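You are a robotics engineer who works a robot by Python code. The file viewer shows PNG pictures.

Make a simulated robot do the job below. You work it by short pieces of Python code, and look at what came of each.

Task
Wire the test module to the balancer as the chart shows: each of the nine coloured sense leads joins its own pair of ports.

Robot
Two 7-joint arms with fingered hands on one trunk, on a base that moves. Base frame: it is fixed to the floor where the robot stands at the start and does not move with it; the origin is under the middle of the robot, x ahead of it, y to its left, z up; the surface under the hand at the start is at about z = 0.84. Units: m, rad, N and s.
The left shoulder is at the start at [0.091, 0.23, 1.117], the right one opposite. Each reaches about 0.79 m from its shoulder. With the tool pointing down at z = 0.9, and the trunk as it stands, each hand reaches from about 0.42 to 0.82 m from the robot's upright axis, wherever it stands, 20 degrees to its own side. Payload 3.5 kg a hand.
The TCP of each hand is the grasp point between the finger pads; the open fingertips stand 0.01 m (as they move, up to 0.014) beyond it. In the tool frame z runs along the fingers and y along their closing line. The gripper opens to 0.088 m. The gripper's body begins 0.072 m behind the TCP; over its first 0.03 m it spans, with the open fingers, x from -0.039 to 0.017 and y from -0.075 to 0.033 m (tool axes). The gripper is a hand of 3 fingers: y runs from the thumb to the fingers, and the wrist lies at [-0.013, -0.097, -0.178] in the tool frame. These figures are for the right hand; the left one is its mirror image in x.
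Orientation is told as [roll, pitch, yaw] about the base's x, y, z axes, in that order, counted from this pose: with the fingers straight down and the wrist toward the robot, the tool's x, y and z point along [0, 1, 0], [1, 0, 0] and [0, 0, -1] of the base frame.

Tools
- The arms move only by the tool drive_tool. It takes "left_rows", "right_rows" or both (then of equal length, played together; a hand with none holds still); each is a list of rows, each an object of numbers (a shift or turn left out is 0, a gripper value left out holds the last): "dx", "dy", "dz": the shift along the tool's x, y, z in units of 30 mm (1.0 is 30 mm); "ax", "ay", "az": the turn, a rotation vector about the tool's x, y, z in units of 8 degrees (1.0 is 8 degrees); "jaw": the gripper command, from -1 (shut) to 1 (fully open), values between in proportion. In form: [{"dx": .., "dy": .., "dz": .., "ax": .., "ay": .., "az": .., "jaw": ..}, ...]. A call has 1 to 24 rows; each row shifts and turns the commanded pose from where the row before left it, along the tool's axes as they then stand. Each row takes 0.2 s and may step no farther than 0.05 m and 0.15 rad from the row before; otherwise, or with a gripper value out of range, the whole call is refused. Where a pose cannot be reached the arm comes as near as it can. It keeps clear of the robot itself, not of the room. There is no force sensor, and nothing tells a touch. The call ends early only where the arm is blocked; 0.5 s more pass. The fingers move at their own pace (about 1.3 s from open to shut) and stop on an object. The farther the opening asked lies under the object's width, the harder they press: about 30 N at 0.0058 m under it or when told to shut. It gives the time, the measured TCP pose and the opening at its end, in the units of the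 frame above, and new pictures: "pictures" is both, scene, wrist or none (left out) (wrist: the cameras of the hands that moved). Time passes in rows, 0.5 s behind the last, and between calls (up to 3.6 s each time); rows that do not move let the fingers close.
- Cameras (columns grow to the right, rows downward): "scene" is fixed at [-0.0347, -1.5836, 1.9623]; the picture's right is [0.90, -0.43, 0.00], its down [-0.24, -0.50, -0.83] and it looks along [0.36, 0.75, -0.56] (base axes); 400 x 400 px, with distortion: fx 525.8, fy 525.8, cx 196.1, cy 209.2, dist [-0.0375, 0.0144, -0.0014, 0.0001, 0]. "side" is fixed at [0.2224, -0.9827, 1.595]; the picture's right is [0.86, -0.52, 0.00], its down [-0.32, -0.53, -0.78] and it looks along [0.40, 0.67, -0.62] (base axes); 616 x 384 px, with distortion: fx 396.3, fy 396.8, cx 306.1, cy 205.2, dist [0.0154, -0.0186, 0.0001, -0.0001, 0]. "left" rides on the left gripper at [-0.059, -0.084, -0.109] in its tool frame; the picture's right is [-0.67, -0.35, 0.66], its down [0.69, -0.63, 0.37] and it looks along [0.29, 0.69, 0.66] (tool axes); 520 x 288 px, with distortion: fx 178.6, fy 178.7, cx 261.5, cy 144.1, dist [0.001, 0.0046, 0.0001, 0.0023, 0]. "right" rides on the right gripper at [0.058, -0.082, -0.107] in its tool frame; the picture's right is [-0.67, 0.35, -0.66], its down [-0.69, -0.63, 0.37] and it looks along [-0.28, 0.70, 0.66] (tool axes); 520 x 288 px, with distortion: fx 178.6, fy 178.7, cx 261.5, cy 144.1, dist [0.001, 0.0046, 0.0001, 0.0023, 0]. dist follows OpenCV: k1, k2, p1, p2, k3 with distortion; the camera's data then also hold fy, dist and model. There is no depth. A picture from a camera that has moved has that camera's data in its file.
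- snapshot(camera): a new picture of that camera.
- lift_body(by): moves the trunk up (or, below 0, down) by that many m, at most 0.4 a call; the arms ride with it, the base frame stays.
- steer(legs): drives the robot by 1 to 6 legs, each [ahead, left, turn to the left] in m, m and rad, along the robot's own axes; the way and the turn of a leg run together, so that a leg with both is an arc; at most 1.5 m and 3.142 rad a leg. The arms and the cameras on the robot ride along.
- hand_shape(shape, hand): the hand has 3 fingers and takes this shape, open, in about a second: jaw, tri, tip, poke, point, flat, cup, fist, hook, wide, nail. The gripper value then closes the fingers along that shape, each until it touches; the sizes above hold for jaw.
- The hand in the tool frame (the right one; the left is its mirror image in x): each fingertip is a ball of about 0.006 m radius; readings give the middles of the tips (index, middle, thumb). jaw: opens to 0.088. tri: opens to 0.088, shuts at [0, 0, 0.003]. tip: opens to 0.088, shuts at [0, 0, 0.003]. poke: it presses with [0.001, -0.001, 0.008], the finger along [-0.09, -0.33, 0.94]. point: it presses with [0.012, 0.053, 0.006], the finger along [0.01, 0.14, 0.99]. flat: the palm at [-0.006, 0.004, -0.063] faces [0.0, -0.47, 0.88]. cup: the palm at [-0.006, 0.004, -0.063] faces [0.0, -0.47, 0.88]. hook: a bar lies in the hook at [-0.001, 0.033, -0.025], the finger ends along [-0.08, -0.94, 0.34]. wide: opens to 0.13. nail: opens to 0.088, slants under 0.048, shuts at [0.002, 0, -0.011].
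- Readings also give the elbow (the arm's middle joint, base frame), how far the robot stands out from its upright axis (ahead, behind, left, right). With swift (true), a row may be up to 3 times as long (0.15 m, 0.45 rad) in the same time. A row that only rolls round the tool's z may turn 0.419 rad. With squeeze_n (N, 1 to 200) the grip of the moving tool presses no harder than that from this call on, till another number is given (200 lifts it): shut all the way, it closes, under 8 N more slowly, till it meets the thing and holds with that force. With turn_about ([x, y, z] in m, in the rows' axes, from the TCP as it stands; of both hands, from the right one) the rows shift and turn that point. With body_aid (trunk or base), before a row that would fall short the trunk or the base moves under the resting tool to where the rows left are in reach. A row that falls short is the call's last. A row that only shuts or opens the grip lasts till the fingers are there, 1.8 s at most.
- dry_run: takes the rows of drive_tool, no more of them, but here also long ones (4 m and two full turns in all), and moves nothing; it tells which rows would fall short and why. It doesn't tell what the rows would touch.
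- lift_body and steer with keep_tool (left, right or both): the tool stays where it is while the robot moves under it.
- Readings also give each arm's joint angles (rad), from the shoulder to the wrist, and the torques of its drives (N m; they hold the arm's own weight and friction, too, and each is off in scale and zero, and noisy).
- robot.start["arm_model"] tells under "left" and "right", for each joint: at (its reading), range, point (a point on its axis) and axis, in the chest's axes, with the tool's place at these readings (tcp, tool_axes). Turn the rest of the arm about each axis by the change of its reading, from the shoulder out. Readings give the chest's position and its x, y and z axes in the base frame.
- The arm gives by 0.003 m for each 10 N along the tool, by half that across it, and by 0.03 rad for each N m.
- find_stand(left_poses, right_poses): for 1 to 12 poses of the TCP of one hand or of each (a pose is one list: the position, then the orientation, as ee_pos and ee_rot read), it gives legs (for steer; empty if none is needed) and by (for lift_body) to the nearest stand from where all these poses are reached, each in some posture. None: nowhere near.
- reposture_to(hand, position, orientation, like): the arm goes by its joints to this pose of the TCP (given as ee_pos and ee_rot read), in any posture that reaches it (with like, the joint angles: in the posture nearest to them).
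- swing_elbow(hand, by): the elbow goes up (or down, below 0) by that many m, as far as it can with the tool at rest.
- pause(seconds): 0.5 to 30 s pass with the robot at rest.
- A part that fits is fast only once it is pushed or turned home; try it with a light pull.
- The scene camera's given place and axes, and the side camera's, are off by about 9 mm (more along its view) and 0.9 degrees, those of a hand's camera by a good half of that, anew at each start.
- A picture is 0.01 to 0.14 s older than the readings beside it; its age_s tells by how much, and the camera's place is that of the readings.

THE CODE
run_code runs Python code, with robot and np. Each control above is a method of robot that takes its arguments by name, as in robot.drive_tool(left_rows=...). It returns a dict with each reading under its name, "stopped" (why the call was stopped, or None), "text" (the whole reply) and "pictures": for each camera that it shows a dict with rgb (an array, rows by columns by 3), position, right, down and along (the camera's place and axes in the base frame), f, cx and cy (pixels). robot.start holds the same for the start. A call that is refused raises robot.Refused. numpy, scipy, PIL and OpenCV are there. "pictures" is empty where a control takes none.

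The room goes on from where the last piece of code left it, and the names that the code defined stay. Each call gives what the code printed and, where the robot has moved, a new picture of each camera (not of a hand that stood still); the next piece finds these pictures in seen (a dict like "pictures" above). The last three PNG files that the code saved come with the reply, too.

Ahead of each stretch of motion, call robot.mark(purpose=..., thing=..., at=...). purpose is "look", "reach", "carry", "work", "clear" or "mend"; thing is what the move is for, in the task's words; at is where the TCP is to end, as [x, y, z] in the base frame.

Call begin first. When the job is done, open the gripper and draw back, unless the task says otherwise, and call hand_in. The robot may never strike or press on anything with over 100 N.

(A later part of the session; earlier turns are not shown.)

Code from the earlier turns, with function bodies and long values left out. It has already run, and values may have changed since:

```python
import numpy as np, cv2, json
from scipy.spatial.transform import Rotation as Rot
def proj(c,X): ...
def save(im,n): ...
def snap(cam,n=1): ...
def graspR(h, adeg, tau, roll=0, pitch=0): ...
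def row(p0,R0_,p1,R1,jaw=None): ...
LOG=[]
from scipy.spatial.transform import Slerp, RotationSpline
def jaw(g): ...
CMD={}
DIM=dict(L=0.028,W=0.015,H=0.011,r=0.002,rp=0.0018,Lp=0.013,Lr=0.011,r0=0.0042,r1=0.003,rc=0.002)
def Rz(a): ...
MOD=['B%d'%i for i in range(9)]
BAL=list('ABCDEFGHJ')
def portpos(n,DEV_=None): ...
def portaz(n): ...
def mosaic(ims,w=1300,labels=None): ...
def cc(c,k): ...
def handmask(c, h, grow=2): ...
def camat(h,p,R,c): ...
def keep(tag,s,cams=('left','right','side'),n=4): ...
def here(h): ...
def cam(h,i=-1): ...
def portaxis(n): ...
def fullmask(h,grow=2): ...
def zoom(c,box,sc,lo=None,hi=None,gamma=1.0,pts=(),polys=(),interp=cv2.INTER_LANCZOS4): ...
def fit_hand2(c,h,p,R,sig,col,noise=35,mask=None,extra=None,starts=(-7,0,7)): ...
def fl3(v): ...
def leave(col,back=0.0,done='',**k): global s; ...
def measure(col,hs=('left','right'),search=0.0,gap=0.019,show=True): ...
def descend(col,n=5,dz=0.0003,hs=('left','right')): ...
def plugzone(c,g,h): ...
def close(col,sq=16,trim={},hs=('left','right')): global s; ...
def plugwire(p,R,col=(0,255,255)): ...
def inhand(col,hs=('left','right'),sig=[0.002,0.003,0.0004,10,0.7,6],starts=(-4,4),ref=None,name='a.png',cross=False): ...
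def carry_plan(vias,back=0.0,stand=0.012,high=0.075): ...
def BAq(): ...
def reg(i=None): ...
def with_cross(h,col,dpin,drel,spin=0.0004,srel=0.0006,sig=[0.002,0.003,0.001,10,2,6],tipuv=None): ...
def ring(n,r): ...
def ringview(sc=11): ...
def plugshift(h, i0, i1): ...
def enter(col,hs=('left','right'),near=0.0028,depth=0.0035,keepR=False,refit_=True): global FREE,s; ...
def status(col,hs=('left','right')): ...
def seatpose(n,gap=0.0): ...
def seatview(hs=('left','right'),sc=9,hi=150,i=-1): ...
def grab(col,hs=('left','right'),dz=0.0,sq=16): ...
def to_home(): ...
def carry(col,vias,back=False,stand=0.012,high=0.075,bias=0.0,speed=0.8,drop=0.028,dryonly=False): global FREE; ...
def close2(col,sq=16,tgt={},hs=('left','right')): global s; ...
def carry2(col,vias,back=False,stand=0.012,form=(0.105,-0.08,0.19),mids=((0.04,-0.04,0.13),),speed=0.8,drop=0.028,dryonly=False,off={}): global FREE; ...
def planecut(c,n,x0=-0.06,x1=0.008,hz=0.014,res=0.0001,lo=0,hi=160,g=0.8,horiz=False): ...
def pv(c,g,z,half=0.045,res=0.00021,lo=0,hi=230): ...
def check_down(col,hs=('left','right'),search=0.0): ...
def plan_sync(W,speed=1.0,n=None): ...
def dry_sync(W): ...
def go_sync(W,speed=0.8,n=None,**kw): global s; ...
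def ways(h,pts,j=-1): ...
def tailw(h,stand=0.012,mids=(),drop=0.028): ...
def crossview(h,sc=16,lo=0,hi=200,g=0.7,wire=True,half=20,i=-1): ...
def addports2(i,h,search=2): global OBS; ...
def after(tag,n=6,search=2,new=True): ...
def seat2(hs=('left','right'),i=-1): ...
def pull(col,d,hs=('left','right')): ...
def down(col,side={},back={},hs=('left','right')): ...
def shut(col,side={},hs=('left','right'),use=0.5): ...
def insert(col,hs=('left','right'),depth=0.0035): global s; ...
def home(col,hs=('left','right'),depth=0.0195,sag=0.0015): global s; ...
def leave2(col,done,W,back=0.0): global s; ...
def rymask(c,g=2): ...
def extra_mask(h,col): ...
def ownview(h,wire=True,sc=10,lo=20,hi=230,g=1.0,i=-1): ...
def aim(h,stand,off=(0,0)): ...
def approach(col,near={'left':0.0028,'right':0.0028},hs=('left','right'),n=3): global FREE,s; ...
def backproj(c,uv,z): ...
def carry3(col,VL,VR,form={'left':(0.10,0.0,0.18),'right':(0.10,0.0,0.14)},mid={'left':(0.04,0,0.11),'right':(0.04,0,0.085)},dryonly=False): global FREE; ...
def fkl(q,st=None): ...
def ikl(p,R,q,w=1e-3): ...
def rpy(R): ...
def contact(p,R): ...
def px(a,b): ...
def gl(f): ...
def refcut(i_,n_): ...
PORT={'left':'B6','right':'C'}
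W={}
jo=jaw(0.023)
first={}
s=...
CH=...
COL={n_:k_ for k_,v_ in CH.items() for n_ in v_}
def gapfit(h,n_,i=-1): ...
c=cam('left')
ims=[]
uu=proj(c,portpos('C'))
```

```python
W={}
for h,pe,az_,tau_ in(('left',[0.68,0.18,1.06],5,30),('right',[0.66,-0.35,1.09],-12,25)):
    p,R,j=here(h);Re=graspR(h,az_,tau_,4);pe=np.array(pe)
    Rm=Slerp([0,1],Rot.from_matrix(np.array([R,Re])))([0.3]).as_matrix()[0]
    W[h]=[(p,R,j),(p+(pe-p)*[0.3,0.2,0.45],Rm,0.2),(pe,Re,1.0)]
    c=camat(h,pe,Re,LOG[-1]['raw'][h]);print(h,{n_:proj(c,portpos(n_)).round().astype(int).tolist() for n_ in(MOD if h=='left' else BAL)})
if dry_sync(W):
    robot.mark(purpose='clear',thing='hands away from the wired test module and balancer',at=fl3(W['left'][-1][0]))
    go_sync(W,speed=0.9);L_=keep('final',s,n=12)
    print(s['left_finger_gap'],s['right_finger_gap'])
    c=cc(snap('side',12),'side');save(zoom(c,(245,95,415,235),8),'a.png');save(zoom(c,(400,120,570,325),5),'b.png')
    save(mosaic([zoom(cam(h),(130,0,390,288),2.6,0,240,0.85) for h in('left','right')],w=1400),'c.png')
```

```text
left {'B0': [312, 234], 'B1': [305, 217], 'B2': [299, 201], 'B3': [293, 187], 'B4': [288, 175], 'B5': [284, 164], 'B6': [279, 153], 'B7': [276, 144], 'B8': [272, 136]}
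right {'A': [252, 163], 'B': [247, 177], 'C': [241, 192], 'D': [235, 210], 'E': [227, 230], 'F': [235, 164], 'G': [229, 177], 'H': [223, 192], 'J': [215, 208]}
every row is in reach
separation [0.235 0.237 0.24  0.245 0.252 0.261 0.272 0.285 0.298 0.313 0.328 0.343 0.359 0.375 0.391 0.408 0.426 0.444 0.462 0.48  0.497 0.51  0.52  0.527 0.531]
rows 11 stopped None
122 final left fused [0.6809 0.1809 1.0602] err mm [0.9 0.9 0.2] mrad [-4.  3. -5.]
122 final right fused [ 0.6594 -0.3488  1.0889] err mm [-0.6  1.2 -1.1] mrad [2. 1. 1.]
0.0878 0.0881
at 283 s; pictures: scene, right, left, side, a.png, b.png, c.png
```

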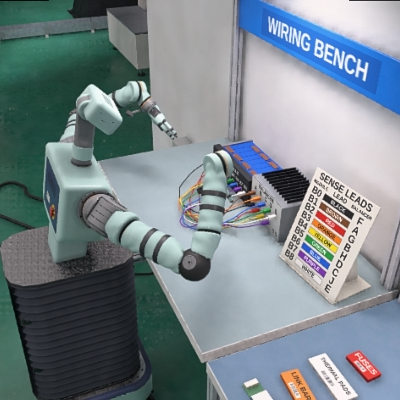

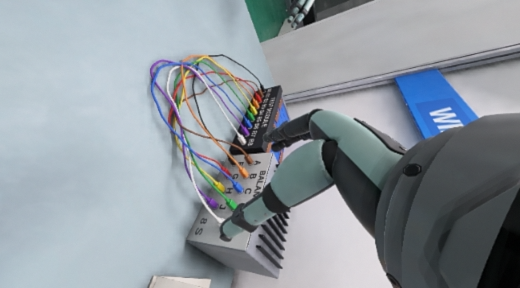

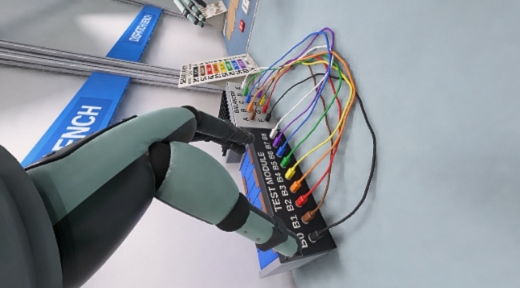

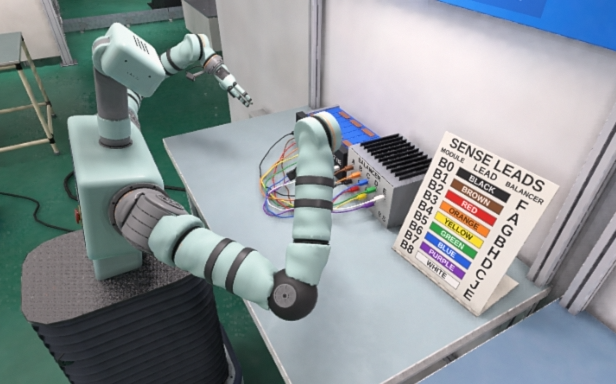

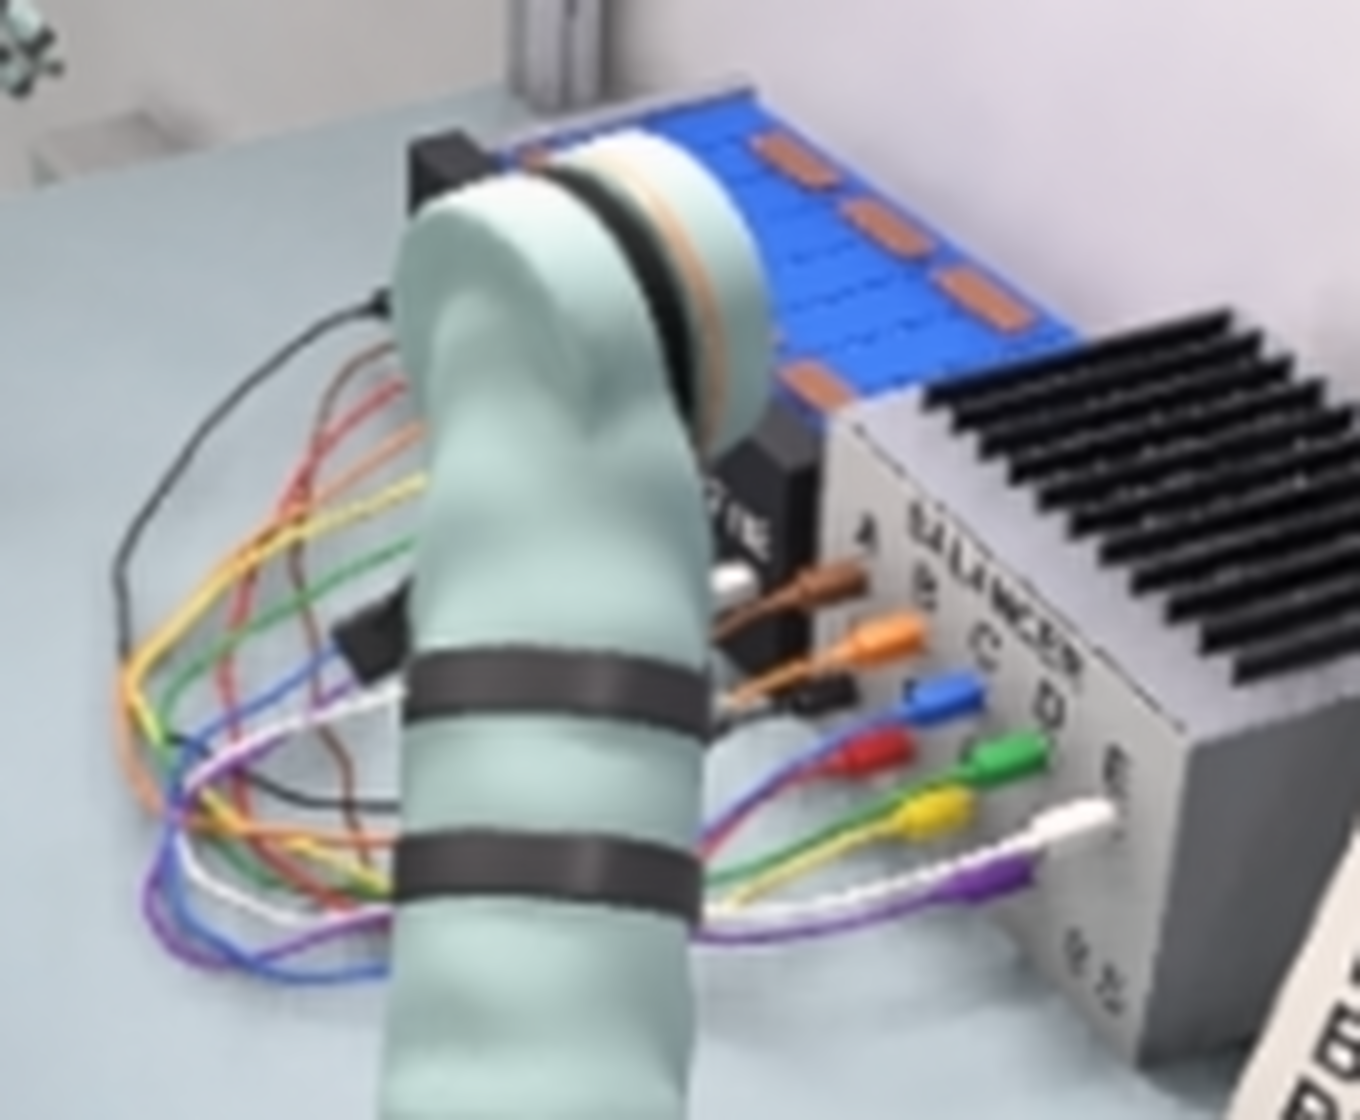

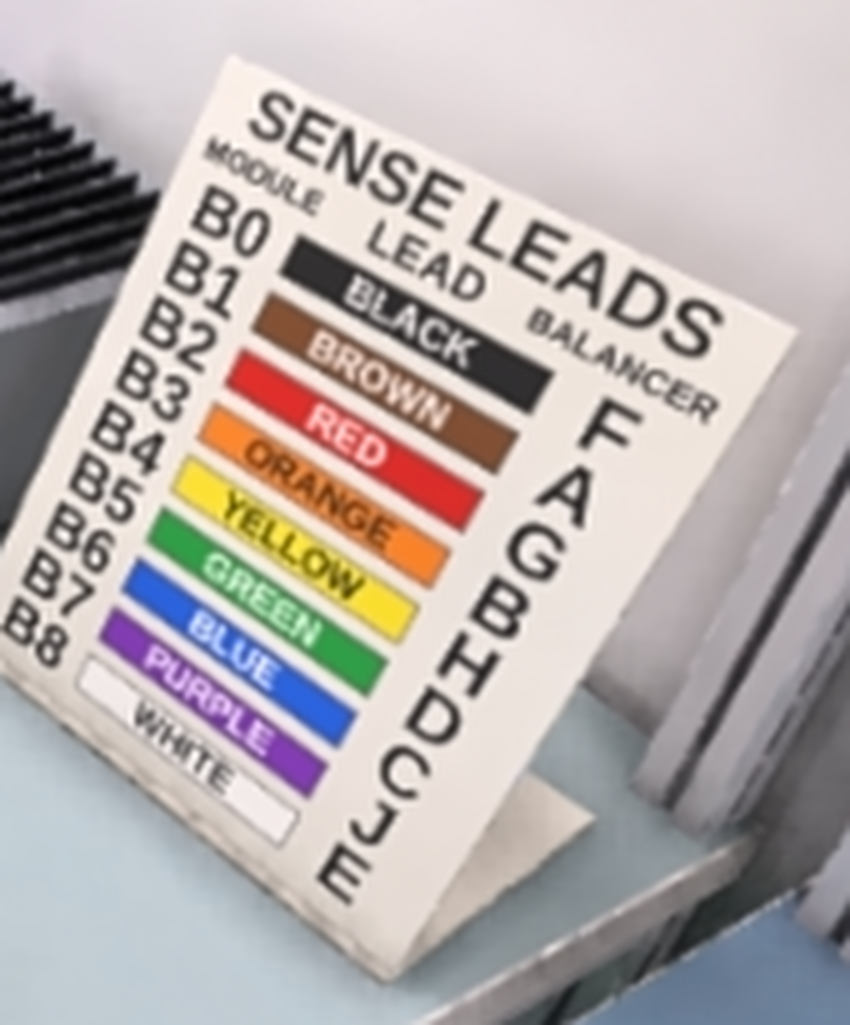

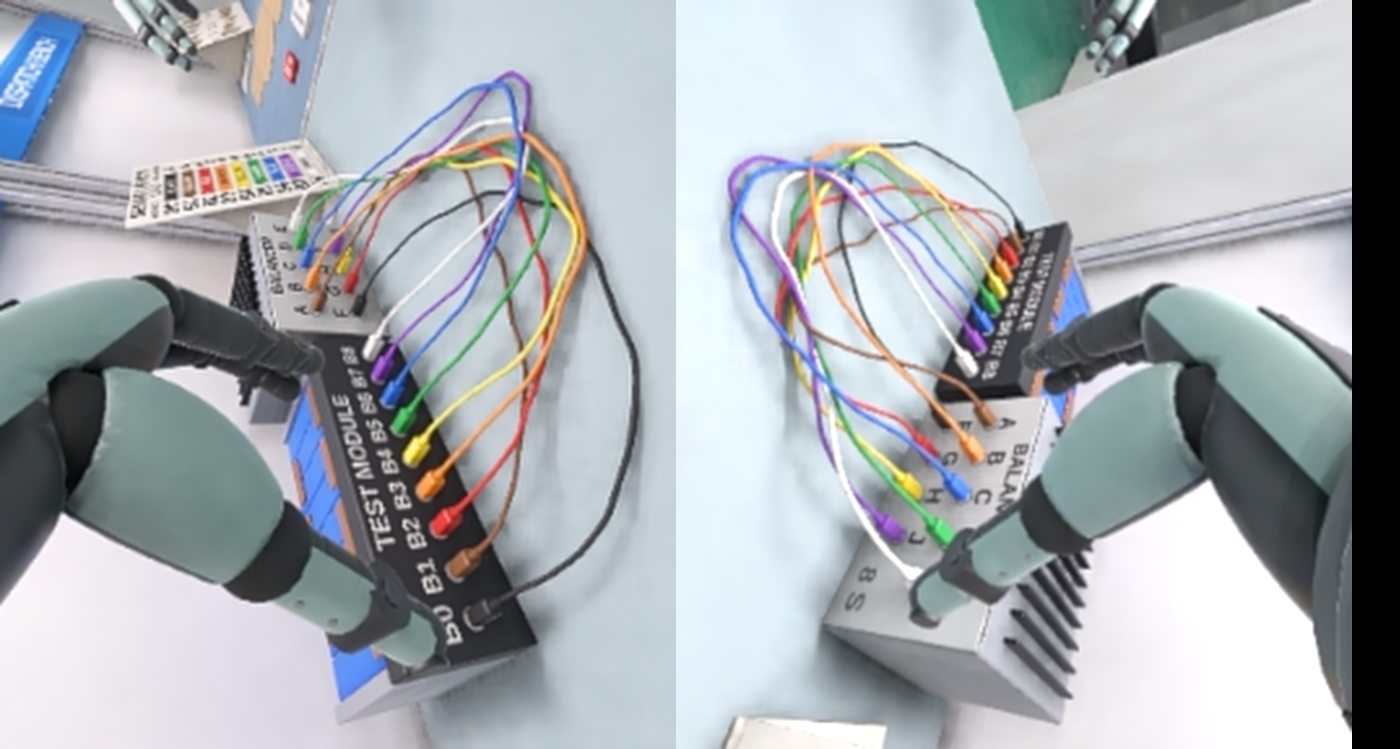

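```python
ims=[]
c=cam('left')
for n_ in MOD:
    R=Rz(portaz(n_));p=portpos(n_)-R[:,0]*DIM['L']/2
    try:
        p,R,d=fit_hand2(c,'left',p,R,[0.003,0.0006,0.0006,20,2,2],COL[n_],starts=(0,),mask=np.zeros((288,520),bool));print(n_,COL[n_],'gap %.2f sd %.2f'%(-d['x'][0]*1000,d['sd'][0]*1000))
    except Exception as e_2: print(n_,e_2)
    im=planecut(c,n_,x0=-0.05,x1=0.015,res=0.00016,hi=200,horiz=True).copy();cv2.putText(im,n_,(4,16),0,0.6,(255,255,0),2);ims.append(im)
save(mosaic(ims,w=1240),'a.png')
a0=robot.start['pictures']['side']['rgb'];a1=LOG[-1]['pics']['side']['rgb']
save(np.vstack([cv2.resize(a0,None,fx=1.7,fy=1.7),cv2.resize(a1,None,fx=1.7,fy=1.7)]),'b.png')
```

```text
B0 black gap 0.41 sd 1.36
B1 brown gap 0.33 sd 1.28
B2 red gap 0.40 sd 1.01
B3 orange gap -0.55 sd 0.94
B4 yellow gap -0.05 sd 0.84
B5 green gap -1.18 sd 1.26
B6 blue gap -0.77 sd 1.13
B7 purple gap -0.18 sd 1.10
B8 white gap -0.32 sd 0.69
at 283 s; pictures: a.png, b.png
```

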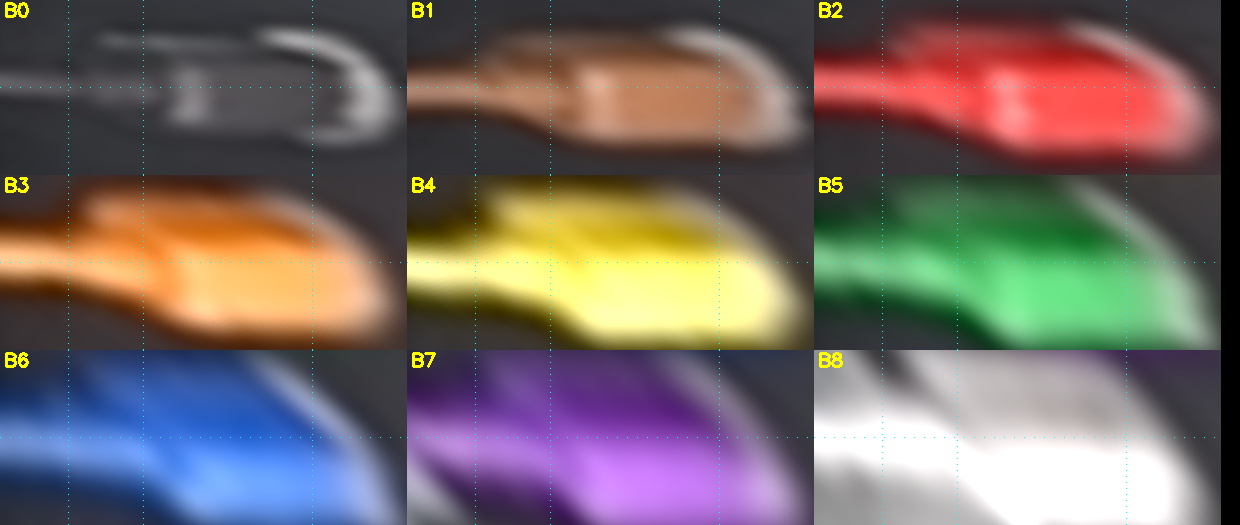

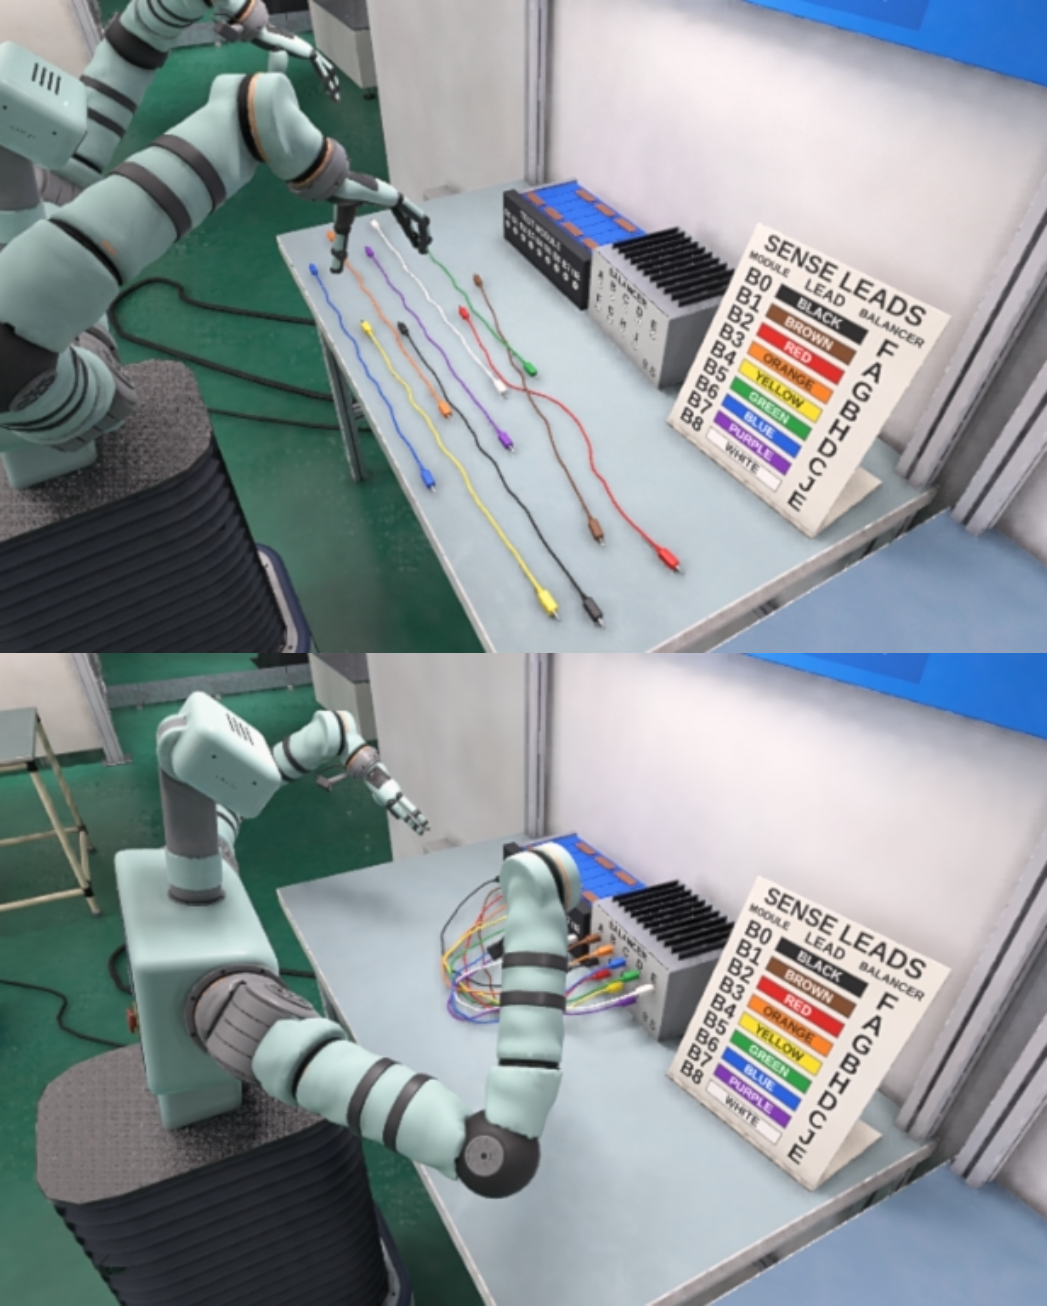

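Request:
hand_in()

```text
Handed in.
```

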